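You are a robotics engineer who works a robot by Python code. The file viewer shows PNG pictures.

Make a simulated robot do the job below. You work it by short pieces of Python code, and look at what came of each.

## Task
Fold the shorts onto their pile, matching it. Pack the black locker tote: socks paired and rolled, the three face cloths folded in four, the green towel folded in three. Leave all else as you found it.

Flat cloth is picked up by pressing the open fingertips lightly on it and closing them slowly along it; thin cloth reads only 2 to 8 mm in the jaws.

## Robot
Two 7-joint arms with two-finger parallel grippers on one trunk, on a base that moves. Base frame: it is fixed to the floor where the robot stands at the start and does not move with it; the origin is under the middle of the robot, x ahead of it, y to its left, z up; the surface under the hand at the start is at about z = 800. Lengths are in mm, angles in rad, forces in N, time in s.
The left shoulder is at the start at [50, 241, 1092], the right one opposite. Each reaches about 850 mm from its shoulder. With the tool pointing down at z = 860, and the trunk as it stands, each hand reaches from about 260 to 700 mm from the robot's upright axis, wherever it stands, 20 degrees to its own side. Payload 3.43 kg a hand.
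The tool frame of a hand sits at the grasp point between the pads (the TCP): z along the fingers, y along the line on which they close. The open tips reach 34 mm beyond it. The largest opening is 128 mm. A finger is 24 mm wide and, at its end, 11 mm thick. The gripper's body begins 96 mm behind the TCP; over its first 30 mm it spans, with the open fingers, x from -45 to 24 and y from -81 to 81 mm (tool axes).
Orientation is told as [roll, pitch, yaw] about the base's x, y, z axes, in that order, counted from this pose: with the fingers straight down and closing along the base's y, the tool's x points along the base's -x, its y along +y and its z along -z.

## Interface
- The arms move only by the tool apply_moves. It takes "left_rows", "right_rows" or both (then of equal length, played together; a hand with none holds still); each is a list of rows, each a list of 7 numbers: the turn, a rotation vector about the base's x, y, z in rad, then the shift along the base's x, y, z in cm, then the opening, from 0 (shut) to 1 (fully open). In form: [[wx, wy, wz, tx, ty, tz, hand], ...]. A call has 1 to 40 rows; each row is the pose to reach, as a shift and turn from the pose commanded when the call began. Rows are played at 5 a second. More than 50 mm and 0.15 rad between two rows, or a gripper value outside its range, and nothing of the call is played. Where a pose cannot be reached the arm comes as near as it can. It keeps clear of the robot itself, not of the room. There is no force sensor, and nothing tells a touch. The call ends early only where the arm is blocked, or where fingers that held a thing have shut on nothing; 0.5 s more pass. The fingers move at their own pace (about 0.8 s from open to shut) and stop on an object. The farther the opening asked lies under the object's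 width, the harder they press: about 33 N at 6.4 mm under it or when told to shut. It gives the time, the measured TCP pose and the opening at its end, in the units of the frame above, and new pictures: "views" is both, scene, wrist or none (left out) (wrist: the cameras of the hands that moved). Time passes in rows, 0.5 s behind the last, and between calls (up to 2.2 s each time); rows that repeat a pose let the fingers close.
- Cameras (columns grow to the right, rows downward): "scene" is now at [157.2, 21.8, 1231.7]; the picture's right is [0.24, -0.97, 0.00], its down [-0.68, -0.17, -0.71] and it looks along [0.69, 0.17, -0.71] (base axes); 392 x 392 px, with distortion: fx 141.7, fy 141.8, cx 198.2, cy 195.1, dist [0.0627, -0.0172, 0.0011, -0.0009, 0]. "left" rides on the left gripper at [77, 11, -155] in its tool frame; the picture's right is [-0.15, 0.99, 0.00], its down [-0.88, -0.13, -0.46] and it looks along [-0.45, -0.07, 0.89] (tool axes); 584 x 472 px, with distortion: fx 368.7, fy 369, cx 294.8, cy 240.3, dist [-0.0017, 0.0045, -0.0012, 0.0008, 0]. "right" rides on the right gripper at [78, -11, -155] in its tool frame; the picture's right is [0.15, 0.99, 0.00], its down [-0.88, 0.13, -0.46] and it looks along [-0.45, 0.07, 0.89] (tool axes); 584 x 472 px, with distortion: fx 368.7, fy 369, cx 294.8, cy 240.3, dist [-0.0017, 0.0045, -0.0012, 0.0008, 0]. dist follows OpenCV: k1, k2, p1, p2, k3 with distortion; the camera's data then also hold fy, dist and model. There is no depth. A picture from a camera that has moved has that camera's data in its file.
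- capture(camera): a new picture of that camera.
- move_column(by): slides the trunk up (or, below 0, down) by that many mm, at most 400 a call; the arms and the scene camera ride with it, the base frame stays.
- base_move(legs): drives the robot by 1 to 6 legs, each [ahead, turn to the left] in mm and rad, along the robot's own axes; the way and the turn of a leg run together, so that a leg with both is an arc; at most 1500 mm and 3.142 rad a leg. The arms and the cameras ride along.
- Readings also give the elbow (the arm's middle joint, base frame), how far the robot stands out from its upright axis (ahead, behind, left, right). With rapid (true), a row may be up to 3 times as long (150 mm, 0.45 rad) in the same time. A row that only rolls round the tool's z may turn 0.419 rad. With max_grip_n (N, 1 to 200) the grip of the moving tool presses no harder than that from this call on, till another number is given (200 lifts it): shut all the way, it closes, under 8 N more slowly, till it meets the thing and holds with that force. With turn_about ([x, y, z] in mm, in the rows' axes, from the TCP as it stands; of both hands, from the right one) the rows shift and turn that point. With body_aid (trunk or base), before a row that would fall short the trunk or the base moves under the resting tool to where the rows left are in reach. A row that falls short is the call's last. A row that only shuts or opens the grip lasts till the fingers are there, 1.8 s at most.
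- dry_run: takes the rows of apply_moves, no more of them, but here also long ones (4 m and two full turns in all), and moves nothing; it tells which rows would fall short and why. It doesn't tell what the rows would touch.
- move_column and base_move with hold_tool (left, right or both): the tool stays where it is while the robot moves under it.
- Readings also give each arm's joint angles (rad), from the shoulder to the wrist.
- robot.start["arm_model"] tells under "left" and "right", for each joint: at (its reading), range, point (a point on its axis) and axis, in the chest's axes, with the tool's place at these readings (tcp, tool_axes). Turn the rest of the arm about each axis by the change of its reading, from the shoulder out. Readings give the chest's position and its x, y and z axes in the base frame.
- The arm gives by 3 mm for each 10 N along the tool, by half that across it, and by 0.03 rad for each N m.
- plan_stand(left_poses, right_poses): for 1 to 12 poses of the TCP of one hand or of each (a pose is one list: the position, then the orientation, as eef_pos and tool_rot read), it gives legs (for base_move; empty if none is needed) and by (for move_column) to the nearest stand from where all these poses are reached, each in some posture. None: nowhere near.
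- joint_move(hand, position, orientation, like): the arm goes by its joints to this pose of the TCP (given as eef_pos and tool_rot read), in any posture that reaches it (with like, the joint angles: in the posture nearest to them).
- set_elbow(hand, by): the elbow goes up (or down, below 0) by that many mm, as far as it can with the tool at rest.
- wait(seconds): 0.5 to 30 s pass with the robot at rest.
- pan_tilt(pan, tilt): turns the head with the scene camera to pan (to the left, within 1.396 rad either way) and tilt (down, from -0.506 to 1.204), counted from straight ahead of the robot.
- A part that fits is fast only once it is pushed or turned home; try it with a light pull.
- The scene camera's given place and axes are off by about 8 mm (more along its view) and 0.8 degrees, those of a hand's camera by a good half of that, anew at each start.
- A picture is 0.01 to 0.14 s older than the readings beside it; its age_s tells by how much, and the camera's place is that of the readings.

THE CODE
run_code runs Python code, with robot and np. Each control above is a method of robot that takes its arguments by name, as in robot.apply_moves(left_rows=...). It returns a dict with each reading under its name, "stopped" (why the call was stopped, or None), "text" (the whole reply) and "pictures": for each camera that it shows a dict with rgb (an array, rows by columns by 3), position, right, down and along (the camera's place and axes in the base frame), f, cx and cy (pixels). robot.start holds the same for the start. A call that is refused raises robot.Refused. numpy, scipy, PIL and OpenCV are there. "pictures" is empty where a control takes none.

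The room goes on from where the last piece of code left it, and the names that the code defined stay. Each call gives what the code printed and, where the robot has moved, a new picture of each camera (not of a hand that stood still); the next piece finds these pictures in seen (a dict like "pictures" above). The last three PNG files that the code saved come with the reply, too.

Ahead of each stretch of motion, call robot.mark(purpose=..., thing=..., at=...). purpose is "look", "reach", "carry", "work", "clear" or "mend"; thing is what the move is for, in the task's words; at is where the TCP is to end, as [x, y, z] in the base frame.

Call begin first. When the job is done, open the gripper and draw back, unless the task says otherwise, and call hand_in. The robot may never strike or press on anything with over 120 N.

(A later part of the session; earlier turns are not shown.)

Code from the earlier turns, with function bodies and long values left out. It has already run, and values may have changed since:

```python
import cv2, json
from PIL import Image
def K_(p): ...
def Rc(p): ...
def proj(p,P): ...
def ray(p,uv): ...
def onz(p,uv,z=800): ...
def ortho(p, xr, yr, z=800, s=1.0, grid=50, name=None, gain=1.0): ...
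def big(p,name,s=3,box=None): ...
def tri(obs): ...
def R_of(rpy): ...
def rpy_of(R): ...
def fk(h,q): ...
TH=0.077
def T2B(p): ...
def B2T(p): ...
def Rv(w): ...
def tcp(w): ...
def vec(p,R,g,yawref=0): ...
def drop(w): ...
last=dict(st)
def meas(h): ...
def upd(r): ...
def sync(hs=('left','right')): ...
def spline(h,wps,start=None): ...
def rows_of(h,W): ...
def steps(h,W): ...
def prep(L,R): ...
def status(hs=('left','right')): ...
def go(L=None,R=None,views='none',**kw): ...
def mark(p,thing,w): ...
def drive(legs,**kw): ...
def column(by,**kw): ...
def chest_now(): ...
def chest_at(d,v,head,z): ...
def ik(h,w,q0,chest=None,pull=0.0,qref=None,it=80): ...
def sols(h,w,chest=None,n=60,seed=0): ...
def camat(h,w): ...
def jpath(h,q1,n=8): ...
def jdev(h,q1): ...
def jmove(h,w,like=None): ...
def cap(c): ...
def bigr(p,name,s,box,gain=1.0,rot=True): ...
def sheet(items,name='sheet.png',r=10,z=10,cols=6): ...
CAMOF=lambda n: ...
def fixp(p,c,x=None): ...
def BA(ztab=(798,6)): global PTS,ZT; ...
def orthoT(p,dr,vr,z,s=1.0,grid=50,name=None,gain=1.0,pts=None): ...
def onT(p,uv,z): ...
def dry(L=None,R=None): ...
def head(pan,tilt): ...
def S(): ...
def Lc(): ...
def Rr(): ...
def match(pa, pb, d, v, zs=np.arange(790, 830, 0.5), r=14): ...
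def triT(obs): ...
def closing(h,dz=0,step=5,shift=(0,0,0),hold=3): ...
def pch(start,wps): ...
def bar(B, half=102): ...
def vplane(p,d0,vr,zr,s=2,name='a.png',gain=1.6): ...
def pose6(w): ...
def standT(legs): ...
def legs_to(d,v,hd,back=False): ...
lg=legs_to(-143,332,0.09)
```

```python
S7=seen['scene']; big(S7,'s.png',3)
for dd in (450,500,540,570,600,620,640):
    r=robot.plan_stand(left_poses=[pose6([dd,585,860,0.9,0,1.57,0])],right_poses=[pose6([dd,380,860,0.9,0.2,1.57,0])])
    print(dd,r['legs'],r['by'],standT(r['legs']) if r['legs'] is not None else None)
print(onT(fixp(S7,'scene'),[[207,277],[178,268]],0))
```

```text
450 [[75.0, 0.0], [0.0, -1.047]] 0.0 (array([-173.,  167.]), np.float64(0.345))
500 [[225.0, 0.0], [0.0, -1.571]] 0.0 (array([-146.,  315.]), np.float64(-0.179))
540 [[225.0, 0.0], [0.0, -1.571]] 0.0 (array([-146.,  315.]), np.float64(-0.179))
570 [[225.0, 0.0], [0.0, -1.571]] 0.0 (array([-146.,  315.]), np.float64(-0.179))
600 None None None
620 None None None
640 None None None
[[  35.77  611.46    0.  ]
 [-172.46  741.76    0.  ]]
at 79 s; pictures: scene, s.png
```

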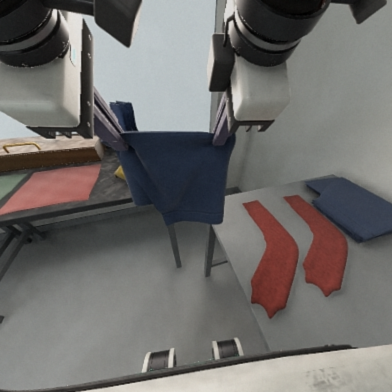

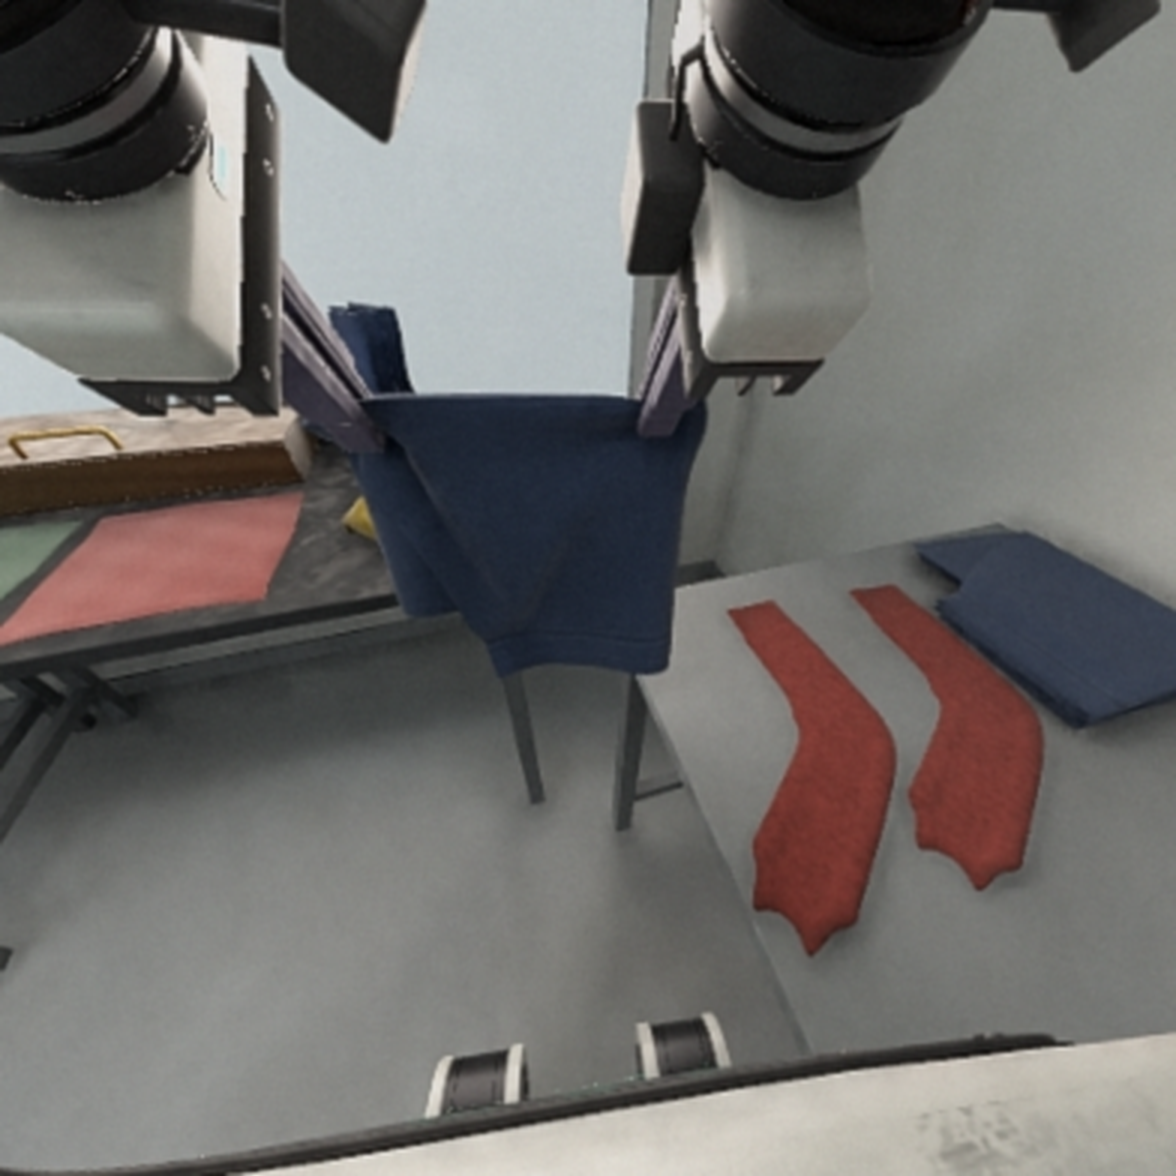

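```python
robot.mark(purpose='look',thing='the side table',at=last['left_eef_pos'])
S8=head(0.75,0.55); big(S8,'s.png',3)
orthoT(fixp(S8,'scene'),(-1700,0),(600,1700),800,0.7,grid=100,name='a.png',gain=1.3)
```

```text
at 81 s; pictures: scene, s.png, a.png
```

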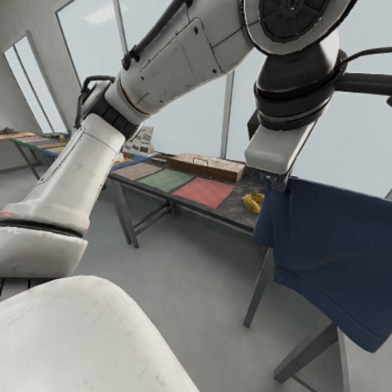

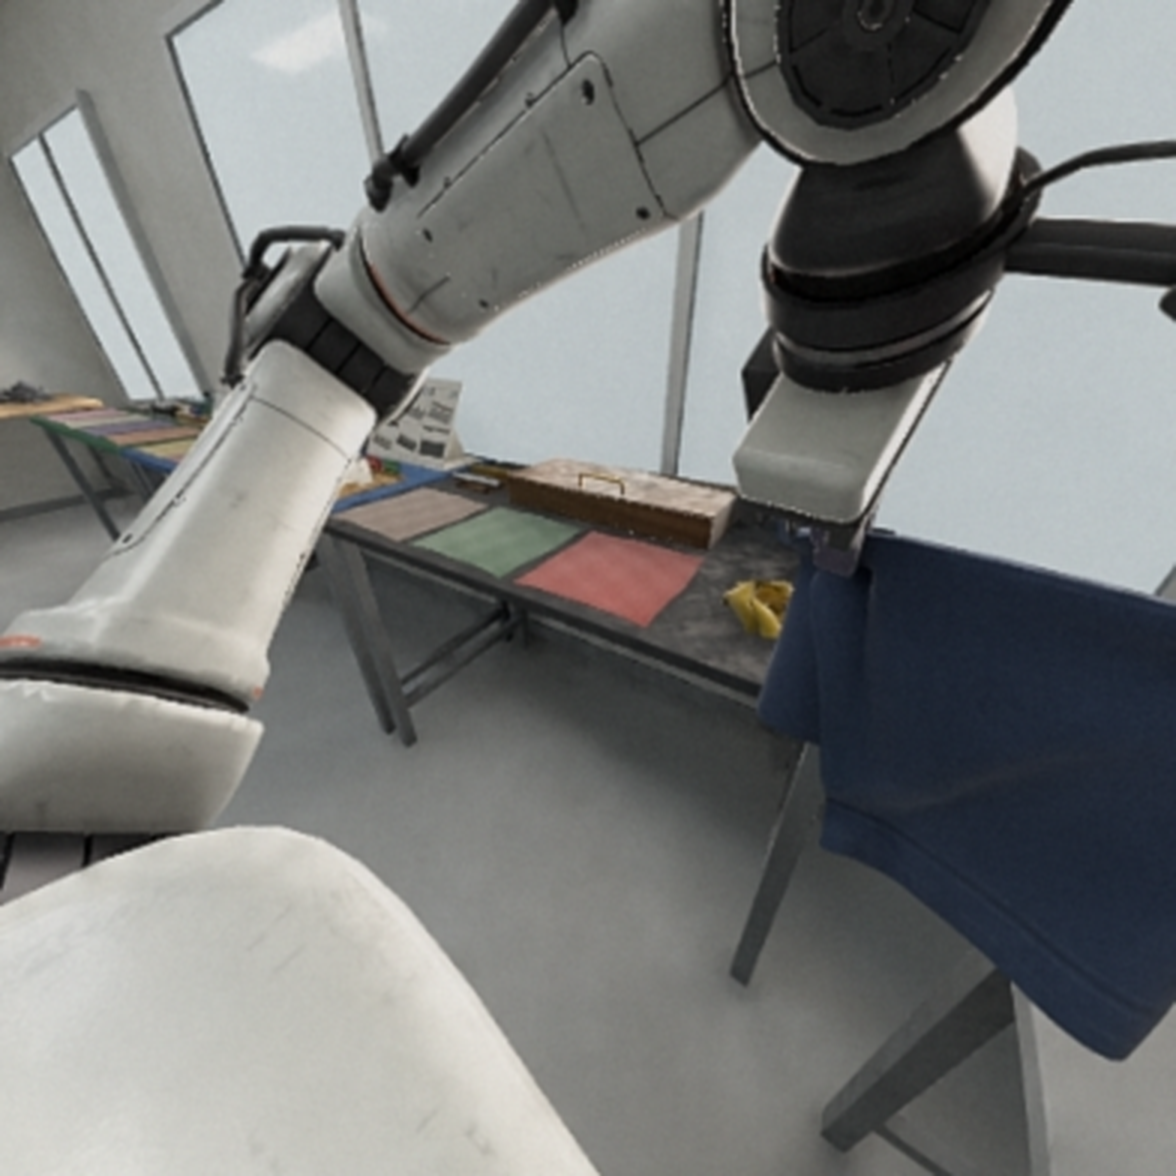

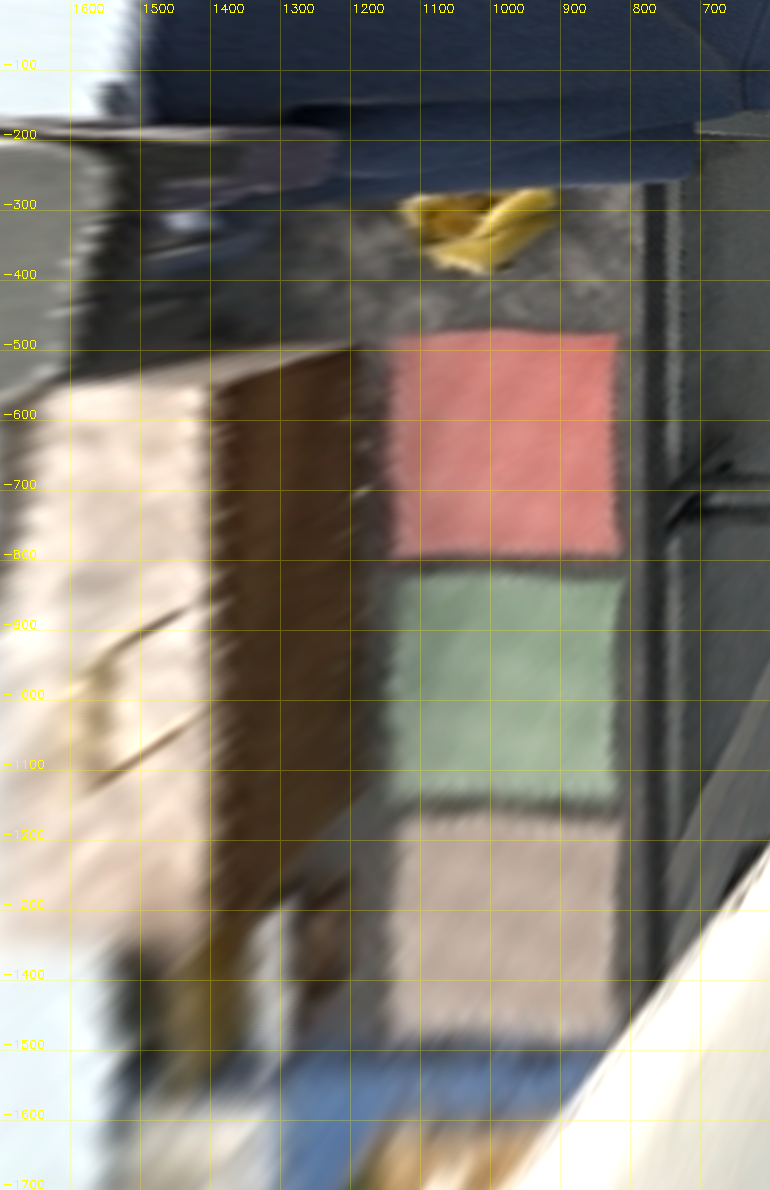

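```python
mark('carry','the shorts',np.array([657,585,862,0.75,0,1.57,0]))
head(0.1,0.75)
lg=[[0,0.18],[225,0],[0,-1.2],[42,-0.28]]; print(standT(lg))
r=drive(lg)
```

```text
(array([-145.,  328.]), np.float64(0.092))
!!! clock: 88.0
left_eef_pos: [181.9, 747.4, 1154.9]
left_tool_rot: [-0.695, -0.03, 3.047]
left_finger_gap: 7.4
left_joint angles: [2.206, 0.567, -1.377, 1.983, 1.585, -1.77, 2.974]
left_elbow: [-116.0, 609.0, 1255.0]
right_eef_pos: [382.5, 725.8, 1156.0]
right_tool_rot: [-0.698, -0.028, 3.04]
right_finger_gap: 6.8
right_joint angles: [2.152, 0.545, -1.316, 1.976, 1.559, -1.763, -0.141]
right_elbow: [656.0, 535.0, 1246.0]
trunk travel left (down, up): [-262.0, 139.0]
robot x, y, heading: [244.2, 304.0, 1.461]
stands out: [470.0, 280.0, 450.0, 450.0]
chest position: [243.2, 301.5, 1090.4]
chest axes: [[0.1092, 0.994, -0.0002], [-0.994, 0.1092, 0.0], [0.0, 0.0002, 1.0]]
head pan, tilt: [0.099, 0.75]
stopped in leg 3: the robot was blocked (the scanner: something stands in the base's way); the commanded pose is now the measured one
left meas [-209.86  787.63 1128.8     0.09    0.69    2.96    7.4 ] err [0. 0. 0.] q [2.206, 0.567, -1.377, 1.983, 1.585, -1.77, 2.974]
right meas [ -11.3   750.71 1129.96    0.1     0.69    2.95    6.8 ] err [0. 0. 0.] q [2.152, 0.545, -1.316, 1.976, 1.559, -1.763, -0.141]
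t 88.0 base [-185.99  316.75 1090.4 ] head 1.384
at 88 s; pictures: scene, right, left
```

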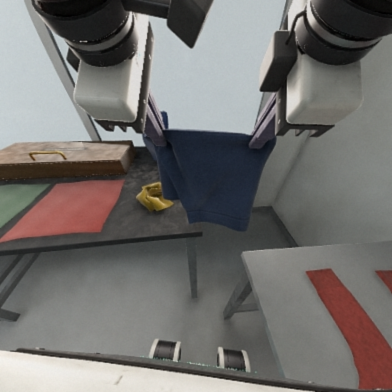

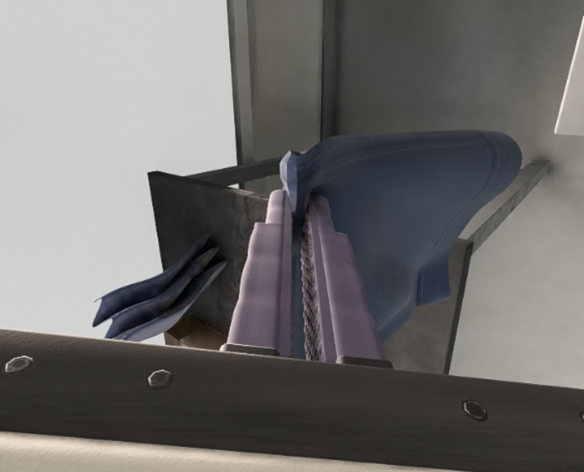

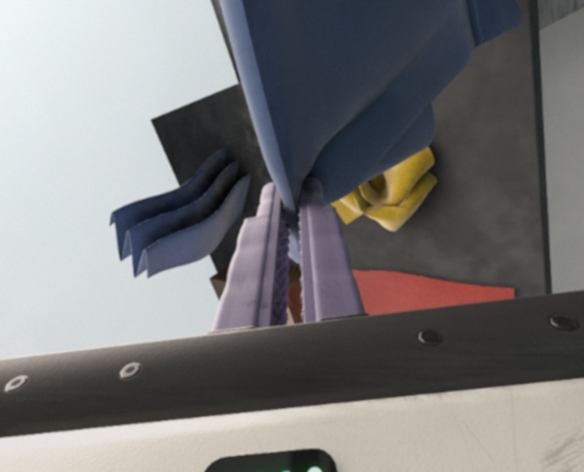

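```python
lg=[[0,0.56],[38,0],[0,-2.12],[58,0.24]]; print(standT(lg))
mark('carry','the shorts',np.array([657,585,862,0.75,0,1.57,0]))
r=drive(lg)
```

```text
(array([-142.,  349.]), np.float64(0.064))
!!! clock: 94.1
left_eef_pos: [35.9, 700.9, 1154.8]
left_tool_rot: [-0.695, -0.03, -2.895]
left_finger_gap: 7.4
left_joint angles: [2.206, 0.567, -1.377, 1.983, 1.585, -1.77, 2.972]
left_elbow: [-199.0, 471.0, 1255.0]
right_eef_pos: [232.1, 748.0, 1156.0]
right_tool_rot: [-0.698, -0.028, -2.901]
right_finger_gap: 6.8
right_joint angles: [2.152, 0.545, -1.316, 1.976, 1.559, -1.763, -0.141]
right_elbow: [554.0, 660.0, 1246.0]
trunk travel left (down, up): [-262.0, 139.0]
robot x, y, heading: [242.5, 298.6, 1.799]
stands out: [470.0, 280.0, 450.0, 450.0]
chest position: [243.2, 301.5, 1090.4]
chest axes: [[-0.2306, 0.973, -0.0002], [-0.973, -0.2306, 0.0], [0.0, 0.0002, 1.0]]
head pan, tilt: [0.099, 0.75]
stopped in leg 1: the robot was blocked (the scanner: something stands in the base's way); the commanded pose is now the measured one
left meas [-366.4   752.24 1128.7    -0.14    0.68    3.3     7.4 ] err [0. 0. 0.] q [2.206, 0.567, -1.377, 1.983, 1.585, -1.77, 2.972]
right meas [-166.98  784.22 1129.96   -0.14    0.68    3.29    6.8 ] err [0. 0. 0.] q [2.152, 0.545, -1.316, 1.976, 1.559, -1.763, -0.141]
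t 94.1 base [-185.99  316.75 1090.4 ] head 1.727
at 94 s; pictures: scene, right, left
```

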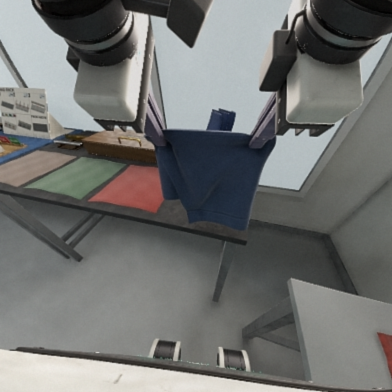

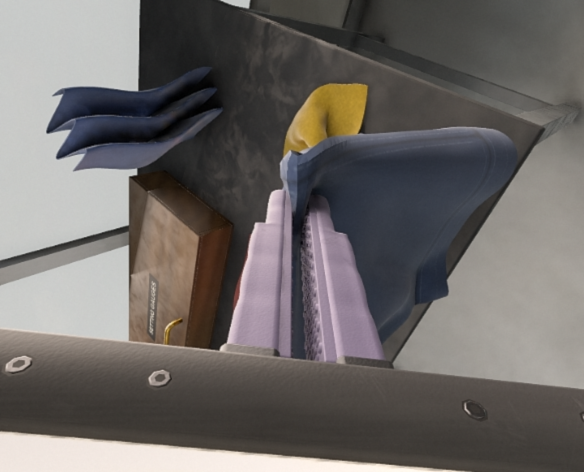

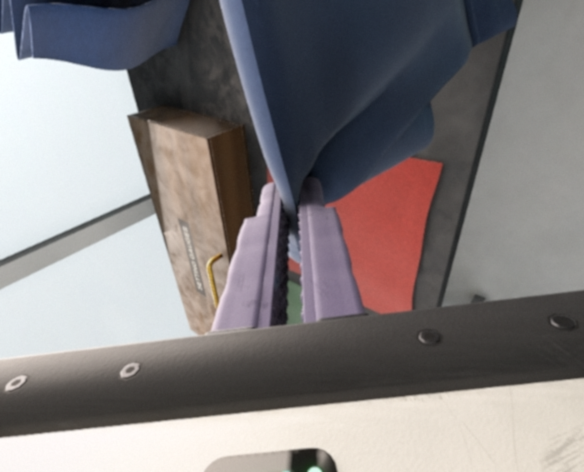

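```python
lg=[[45,0],[0,-0.37],[-32,0],[0,-1.2],[56,-0.07]]; print([standT(lg[:i]) for i in range(1,6)])
robot.mark(purpose='mend',thing='the shorts',at=[round(float(x),1) for x in tcp(np.array([330,480,1130,0.7,0,1.57,0]))])
r=drive(lg)
```

```text
[(array([-193.,  361.]), np.float64(1.727)), (array([-193.,  361.]), np.float64(1.357)), (array([-200.,  330.]), np.float64(1.357)), (array([-200.,  330.]), np.float64(0.157)), (array([-144.,  337.]), np.float64(0.087))]
left meas [ 303.62  487.35 1128.05    0.69    0.1     1.66    7.1 ] err [0. 0. 0.] q [2.204, 0.565, -1.377, 1.981, 1.583, -1.772, 2.974]
right meas [ 321.41  286.38 1129.86    0.69    0.09    1.65    6.8 ] err [0. 0. 0.] q [2.152, 0.541, -1.314, 1.974, 1.559, -1.766, -0.134]
t 100.4 base [-143.41  336.93 1090.3 ] head 0.088
at 101 s; pictures: scene, right, left
```

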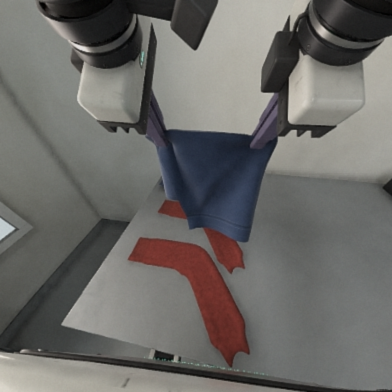

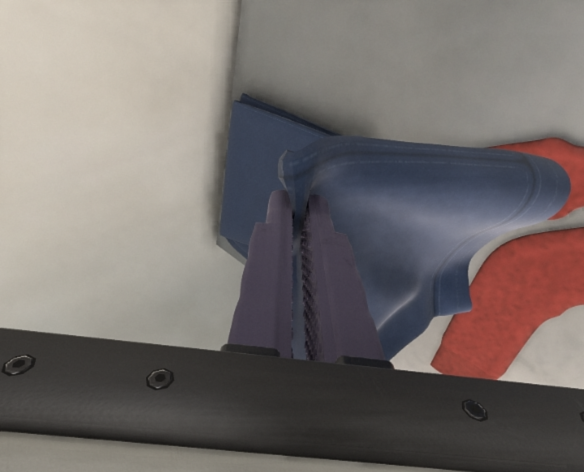

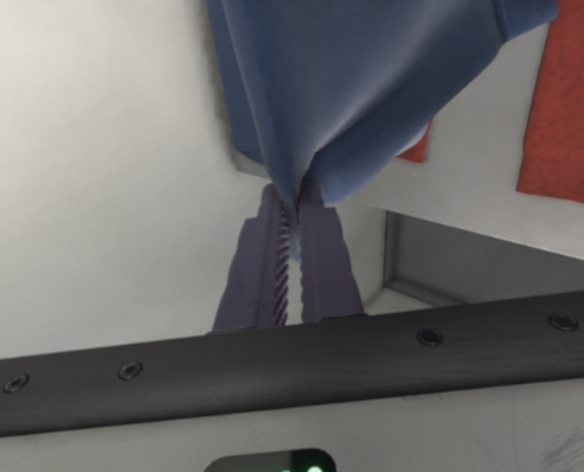

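```python
print(triT([(Rr(),[568,180]),(S(),[249,242])]))
print(triT([(Rr(),[472,310]),(S(),[191,229]),(Lc(),[557,19])]))
print(onT(Rr(),[[233,102],[245,93],[217,236]],822),onT(Rr(),[[245,93]],805))
vplane(S(),310,(180,600),(780,1180),2.2,gain=1.9)
orthoT(Rr(),(100,760),(200,720),815,1.5,name='b.png',gain=1.6)
```

```text
(array([216.55, 262.72, 915.  ]), [array([ 3.9, -1.8]), array([-0.9, -0.8])])
(array([230.04, 418.04, 907.3 ]), [array([-1.4, -0.9]), array([-1.2, -0.2]), array([ 3.5, -5.5])])
[[709.67 346.86 822.  ]
 [683.54 324.91 822.  ]
 [714.22 623.9  822.  ]] [[700.86 329.73 805.  ]]
at 101 s; pictures: a.png, b.png
```

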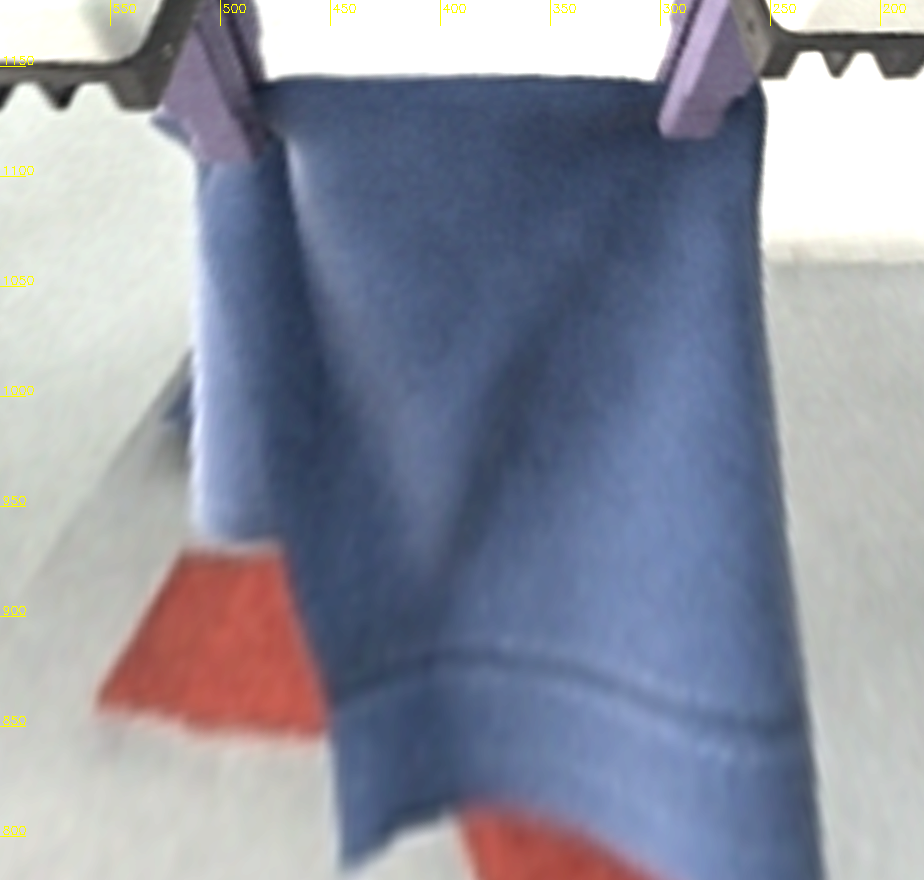

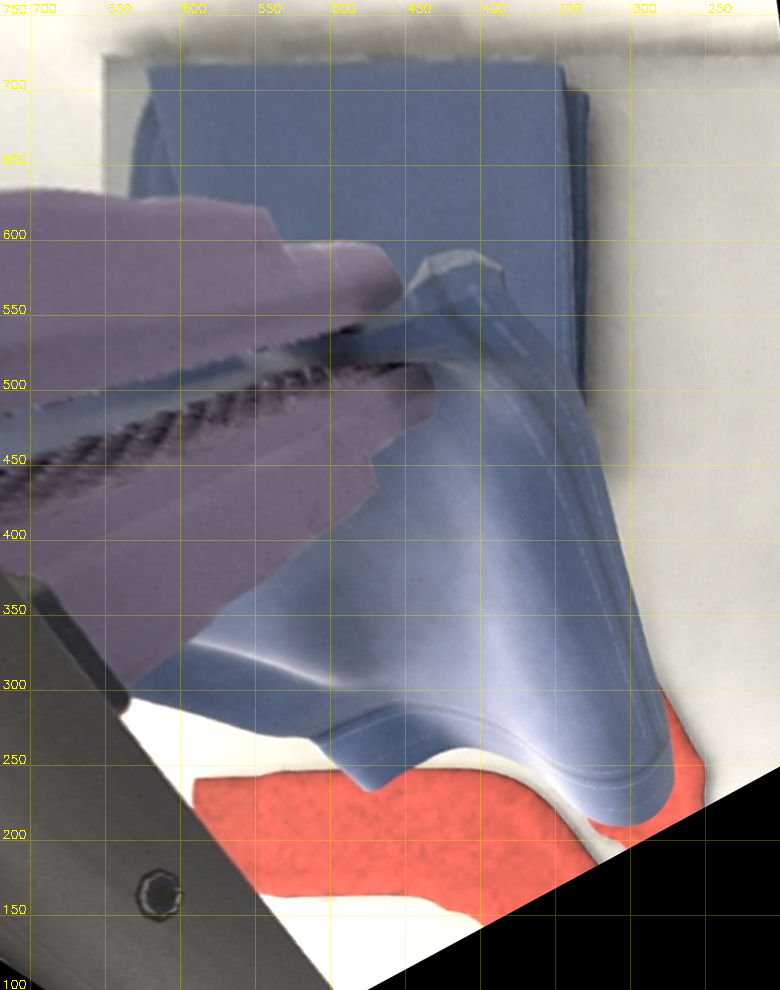

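```python
L=spline('left',[(9,[468,579,1062,0.7,0.03,1.57,0]),(12,[503,579,1003,0.72,0.0,1.57,0]),(24,[660,579,862,0.75,0,1.57,0]),(28,[700,579,866,0.95,0,1.57,0])])
R=spline('right',[(9,[468,378,1062,0.7,0.12,1.57,0]),(12,[503,378,1003,0.72,0.14,1.57,0]),(24,[660,378,862,0.75,0.18,1.57,0]),(28,[700,378,866,0.95,0.2,1.57,0])])
ok=dry(L,R)
LB,RB_=L,R
if dry(L[:15],R[:15]):
    mark('carry','the shorts',L[23]); r=go(L[:15],R[:15])
```

```text
{'left': (30.1, 0.068), 'right': (27.8, 0.069)} 28 every row is in reach
{'left': (30.1, 0.015), 'right': (27.8, 0.015)} 15 every row is in reach
left meas [541.64 578.97 954.67   0.73   0.     1.57   7.1 ] err [-0.23 -0.03 -0.15] q [1.709, 0.62, -1.571, 1.457, 1.15, -1.147, 2.414]
right meas [541.99 378.08 954.57   0.73   0.15   1.57   6.8 ] err [ 0.12  0.08 -0.25] q [1.723, 0.255, -1.595, 1.356, 1.063, -1.222, -0.272]
t 106.9 base [-143.5   337.04 1090.8 ] head 0.088
at 107 s; pictures: scene, right, left
```

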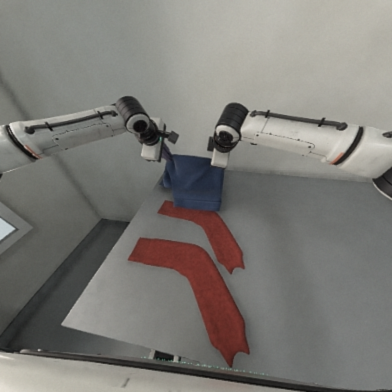

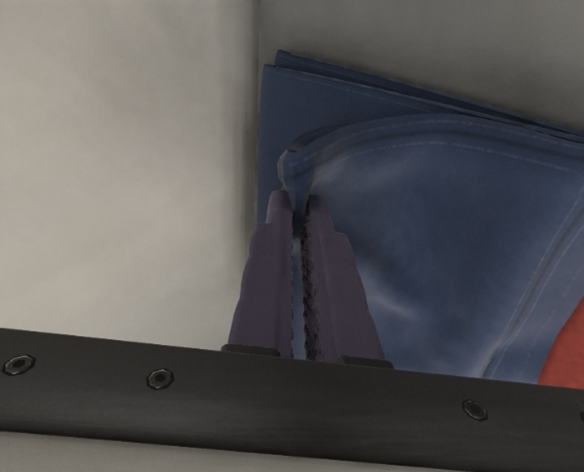

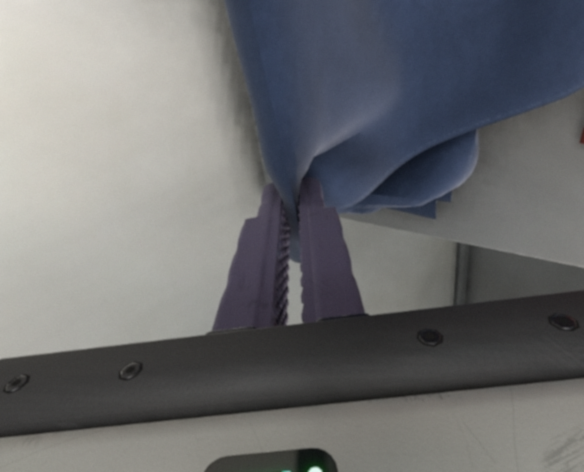

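```python
orthoT(Rr(),(300,760),(250,700),825,2,name='a.png',gain=1.8)
orthoT(Lc(),(300,760),(400,750),825,2,name='b.png',gain=1.8)
orthoT(S(),(300,760),(250,700),825,2,name='c.png',gain=1.8)
```

```text
at 107 s; pictures: a.png, b.png, c.png
```

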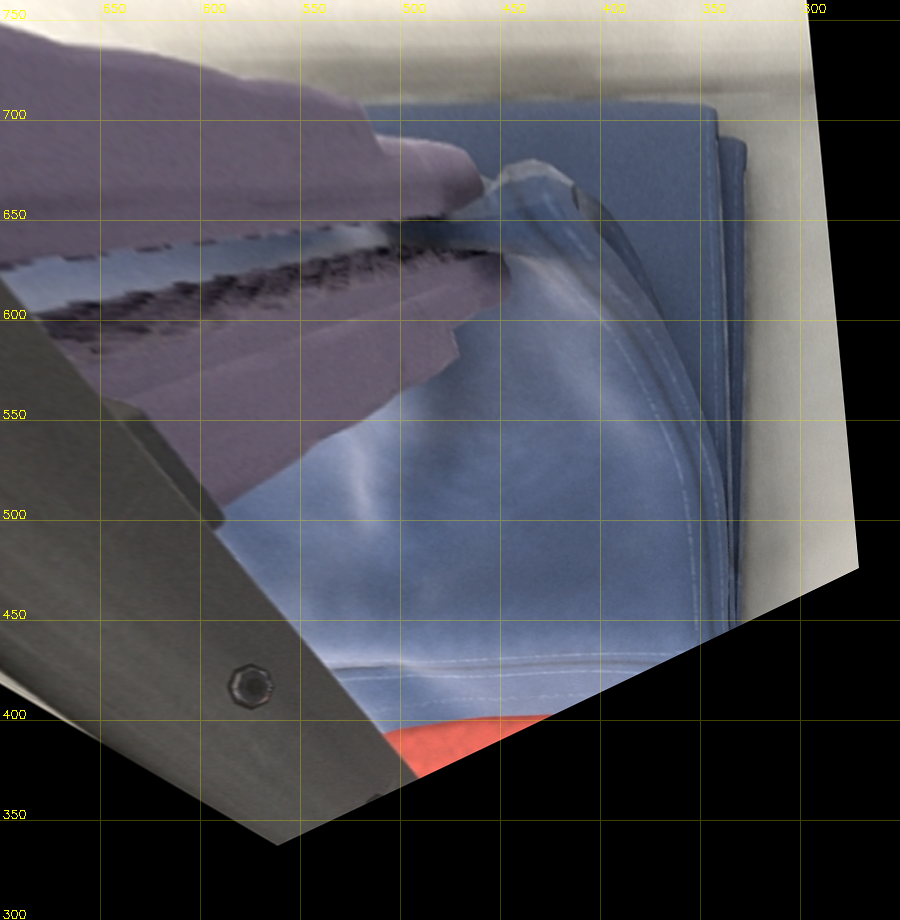

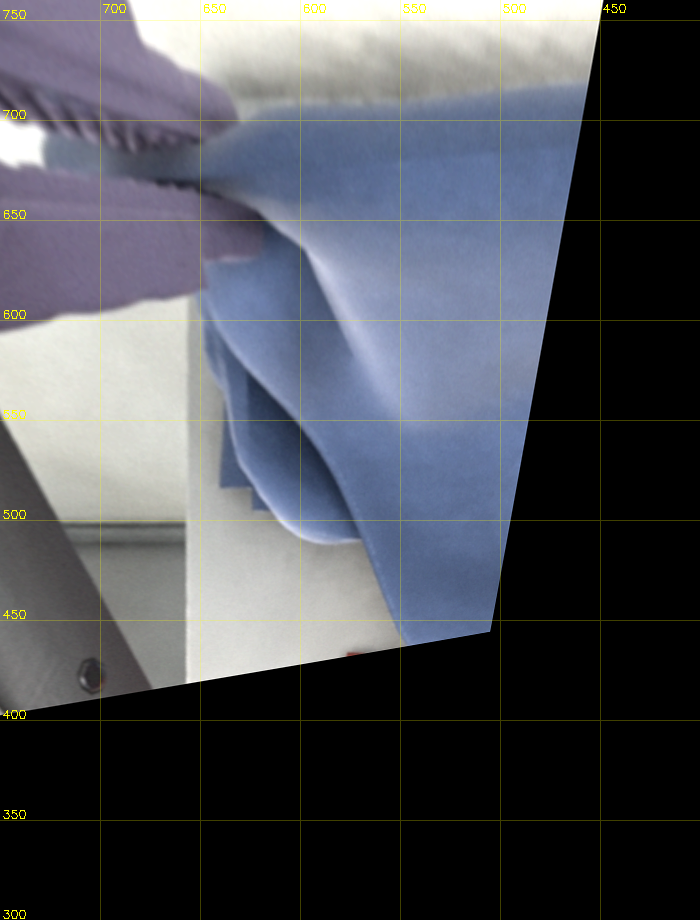

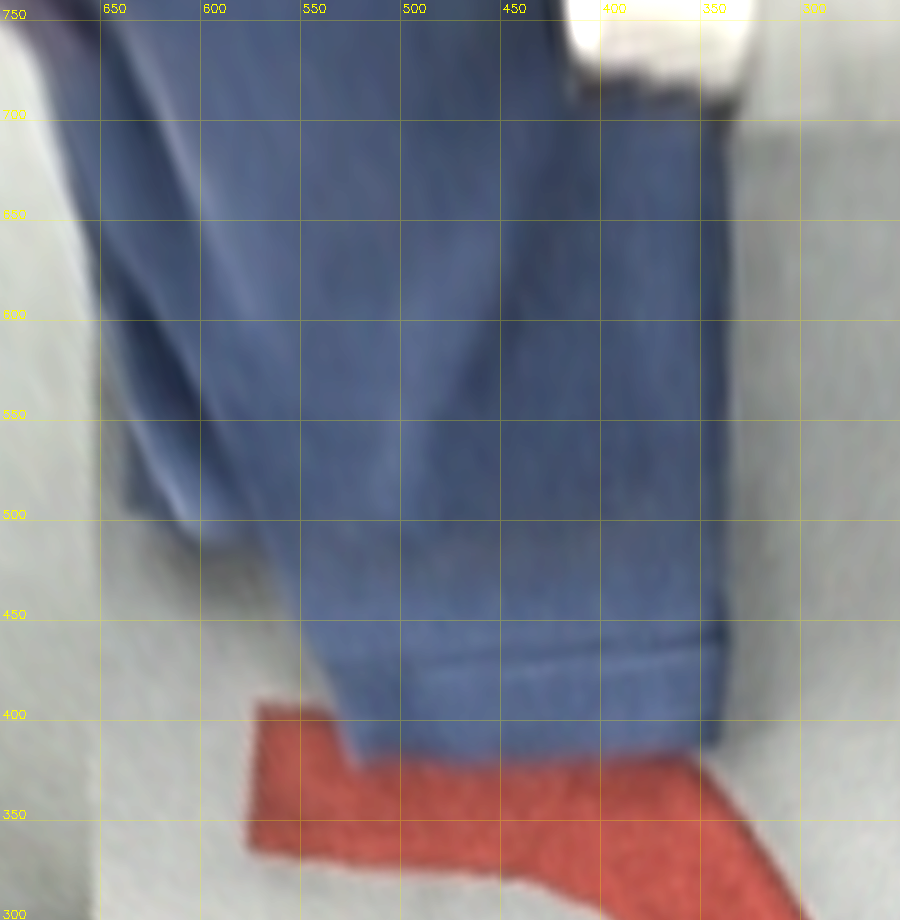

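```python
L=spline('left',[(5,[618,579,905,0.74,0,1.57,0]),(10,[668,579,866,0.74,0,1.57,0])])
R=spline('right',[(5,[618,379,905,0.72,0.16,1.57,0]),(10,[668,379,866,0.72,0.18,1.57,0])])
if dry(L,R): r=go(L,R)
```

```text
{'left': (23.7, 0.003), 'right': (23.8, 0.005)} 10 every row is in reach
left meas [667.59 578.6  866.05   0.74   0.     1.57   7.1 ] err [-0.41 -0.4   0.05] q [1.518, 0.148, -1.518, 0.496, 1.271, -0.838, 1.923]
right meas [667.7  379.25 866.13   0.72   0.18   1.57   6.8 ] err [-0.3   0.25  0.13] q [1.52, -0.182, -1.499, 0.251, 1.234, -0.834, -0.955]
t 109.5 base [-143.4   337.03 1089.8 ] head 0.088
at 110 s; pictures: scene, right, left
```

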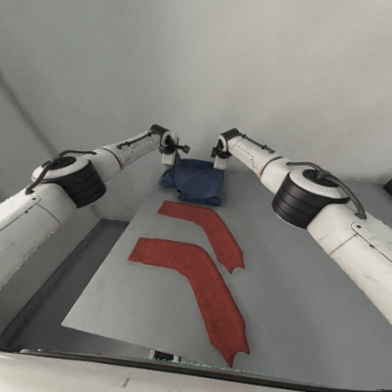

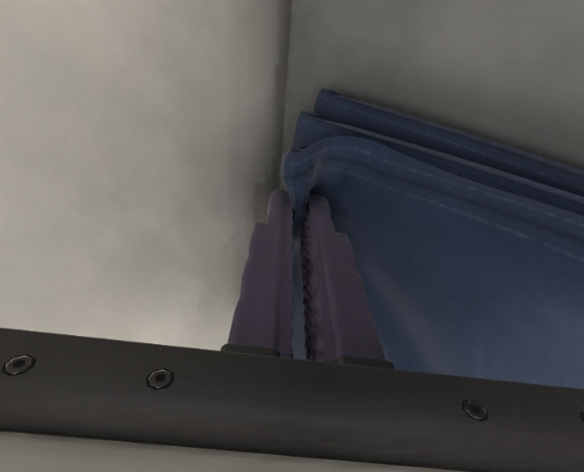

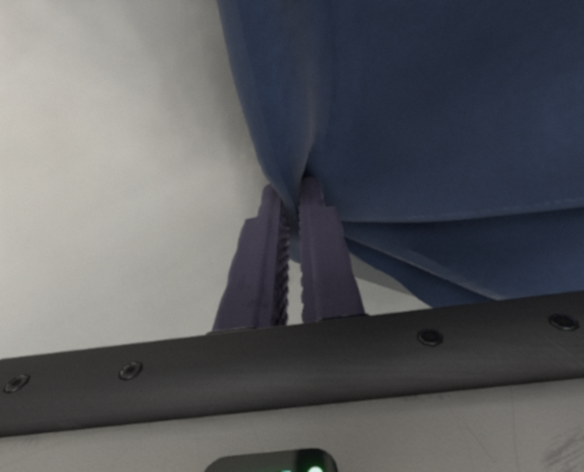

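```python
orthoT(S(),(300,760),(250,700),835,2,name='c.png',gain=1.8)
bigr(seen['right'],'a.png',4,(250,70,530,300),2.0)
big(seen['scene'],'s.png',10,(145,135,245,225))
```

```text
at 110 s; pictures: c.png, a.png, s.png
```

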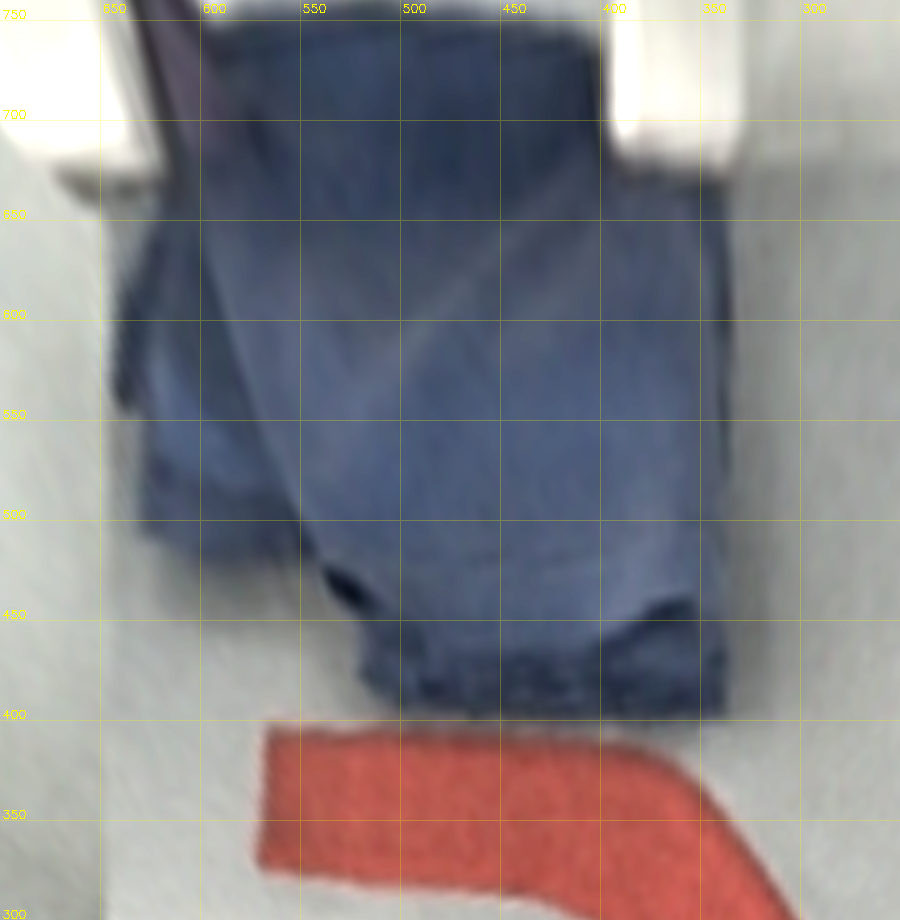

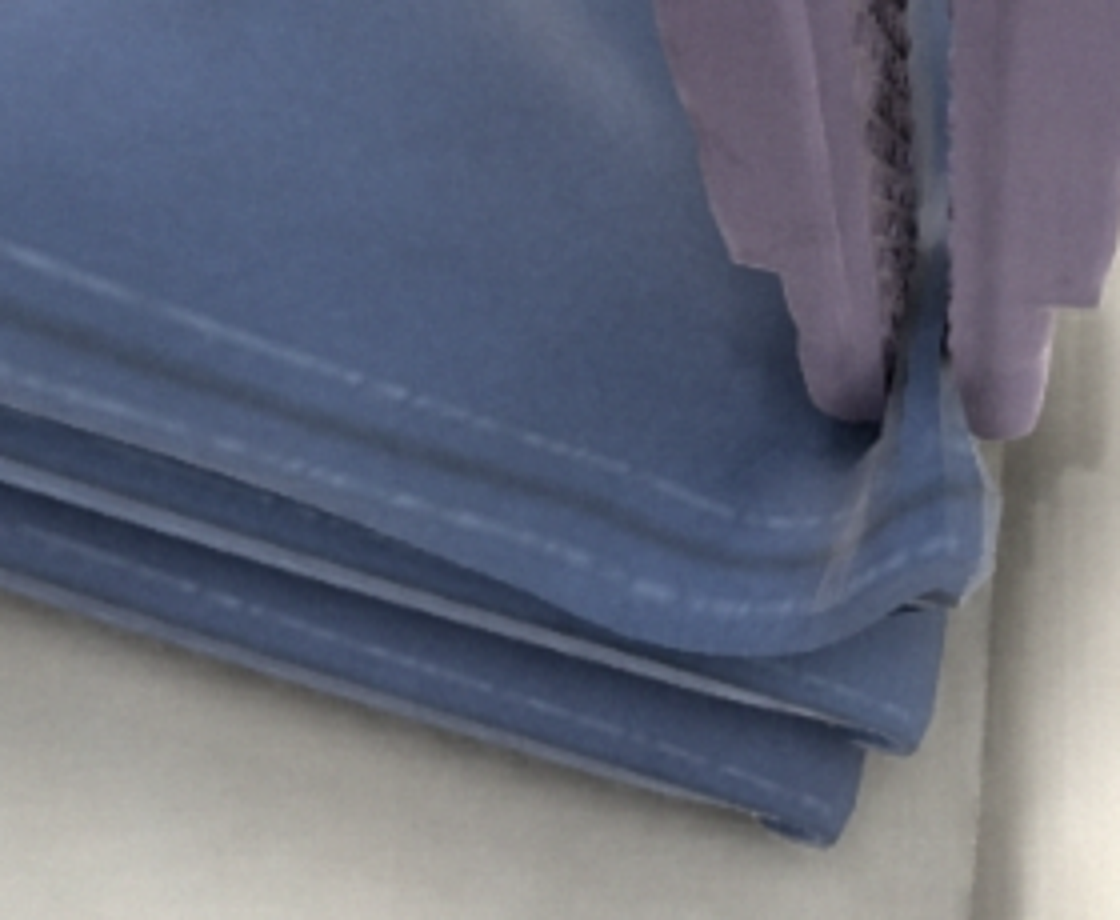

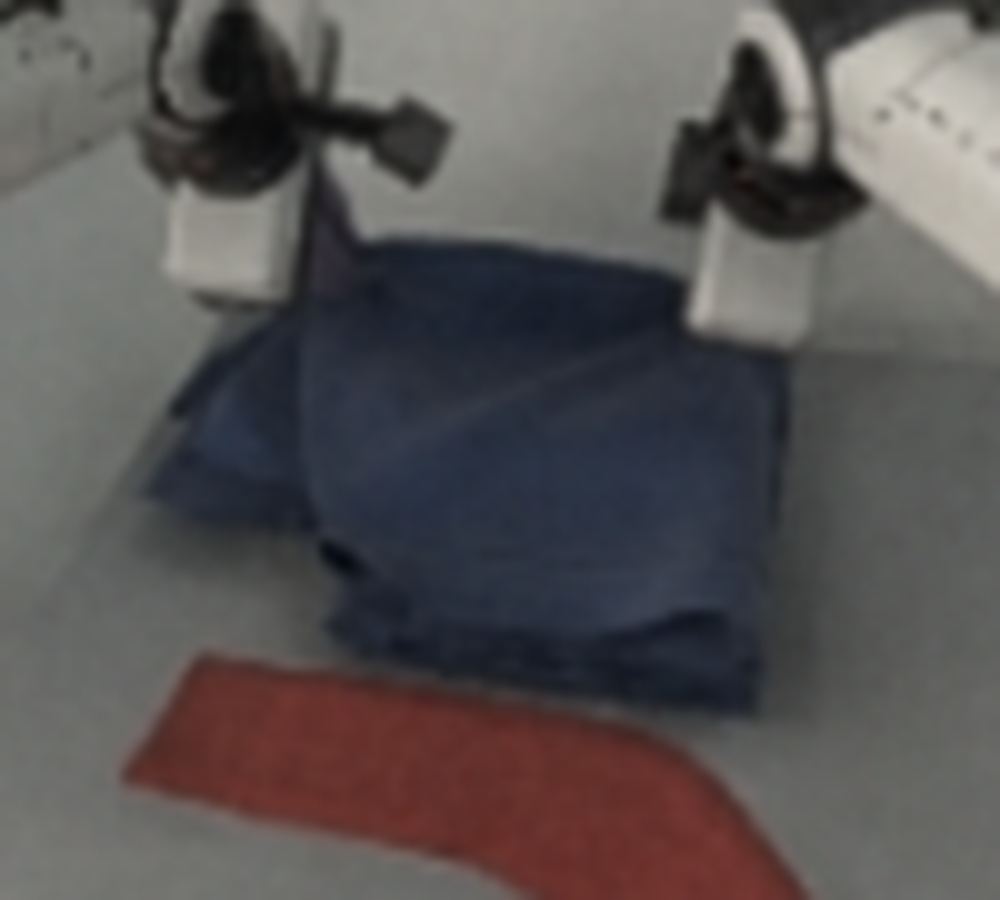

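```python
L=spline('left',[(2,[671,579,869,0.76,0,1.57,26]),(6,[692,579,874,0.9,0,1.57,26]),(9,[685,579,915,0.9,0,1.57,30]),(14,[610,570,975,0.7,0,1.4,50])])
R=spline('right',[(2,[671,379,869,0.75,0.18,1.57,26]),(6,[692,379,874,0.9,0.2,1.57,26]),(9,[685,379,915,0.9,0.2,1.57,30]),(14,[600,350,975,0.65,0.15,1.35,50])])
L[0,6]=20;R[0,6]=20
if dry(L,R):
    mark('clear','the shorts',L[-1]); r=go(L,R)
```

```text
{'left': (25.7, 0.078), 'right': (29.1, 0.1)} 14 every row is in reach
left meas [609.82 569.58 974.93   0.7   -0.01   1.4   51.1 ] err [-0.18 -0.42 -0.07] q [1.731, 0.372, -1.56, 0.972, 1.295, -1.105, 1.977]
right meas [599.53 349.99 975.53   0.65   0.15   1.35  51.1 ] err [-0.47 -0.01  0.53] q [1.735, 0.171, -1.525, 0.96, 1.241, -1.197, -0.414]
t 113.1 base [-143.41  336.93 1089.1 ] head 0.088
at 113 s; pictures: scene, right, left
```

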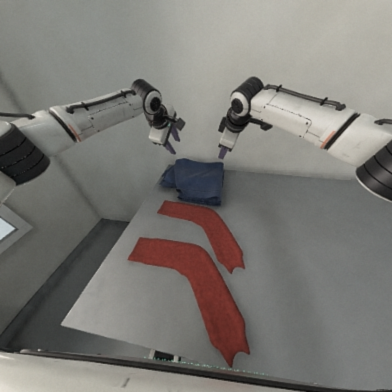

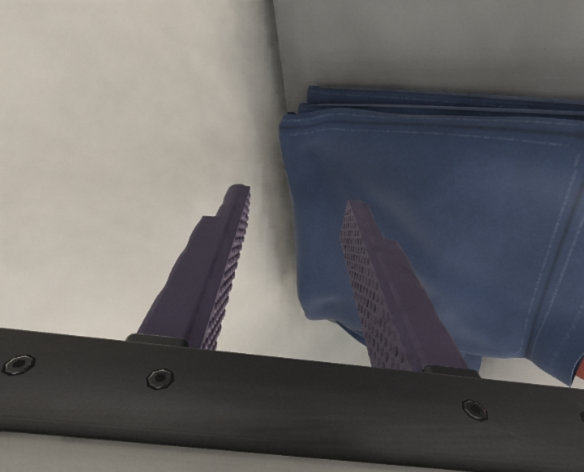

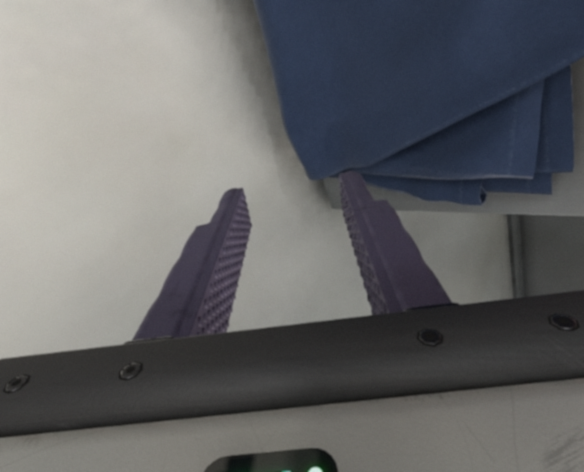

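```python
LP,RP,SP=seen['left'],seen['right'],seen['scene']
orthoT(Rr(),(380,760),(280,700),842,2.5,name='a.png',gain=1.8)
orthoT(Lc(),(380,760),(400,720),835,2.5,name='b.png',gain=1.8)
big(seen['scene'],'s.png',10,(145,140,245,225))
print(triT([(Rr(),[299,305]),(Lc(),[310,179])]),triT([(Rr(),[281,122]),(S(),[223,166])]))
```

```text
(array([737.08, 621.34, 827.5 ]), [array([ 2.1, -0.5]), array([-2.7,  1. ])]) (array([707.95, 347.77, 842.2 ]), [array([ 4.7, -7.4]), array([-0.9, -1.1])])
at 113 s; pictures: a.png, b.png, s.png
```

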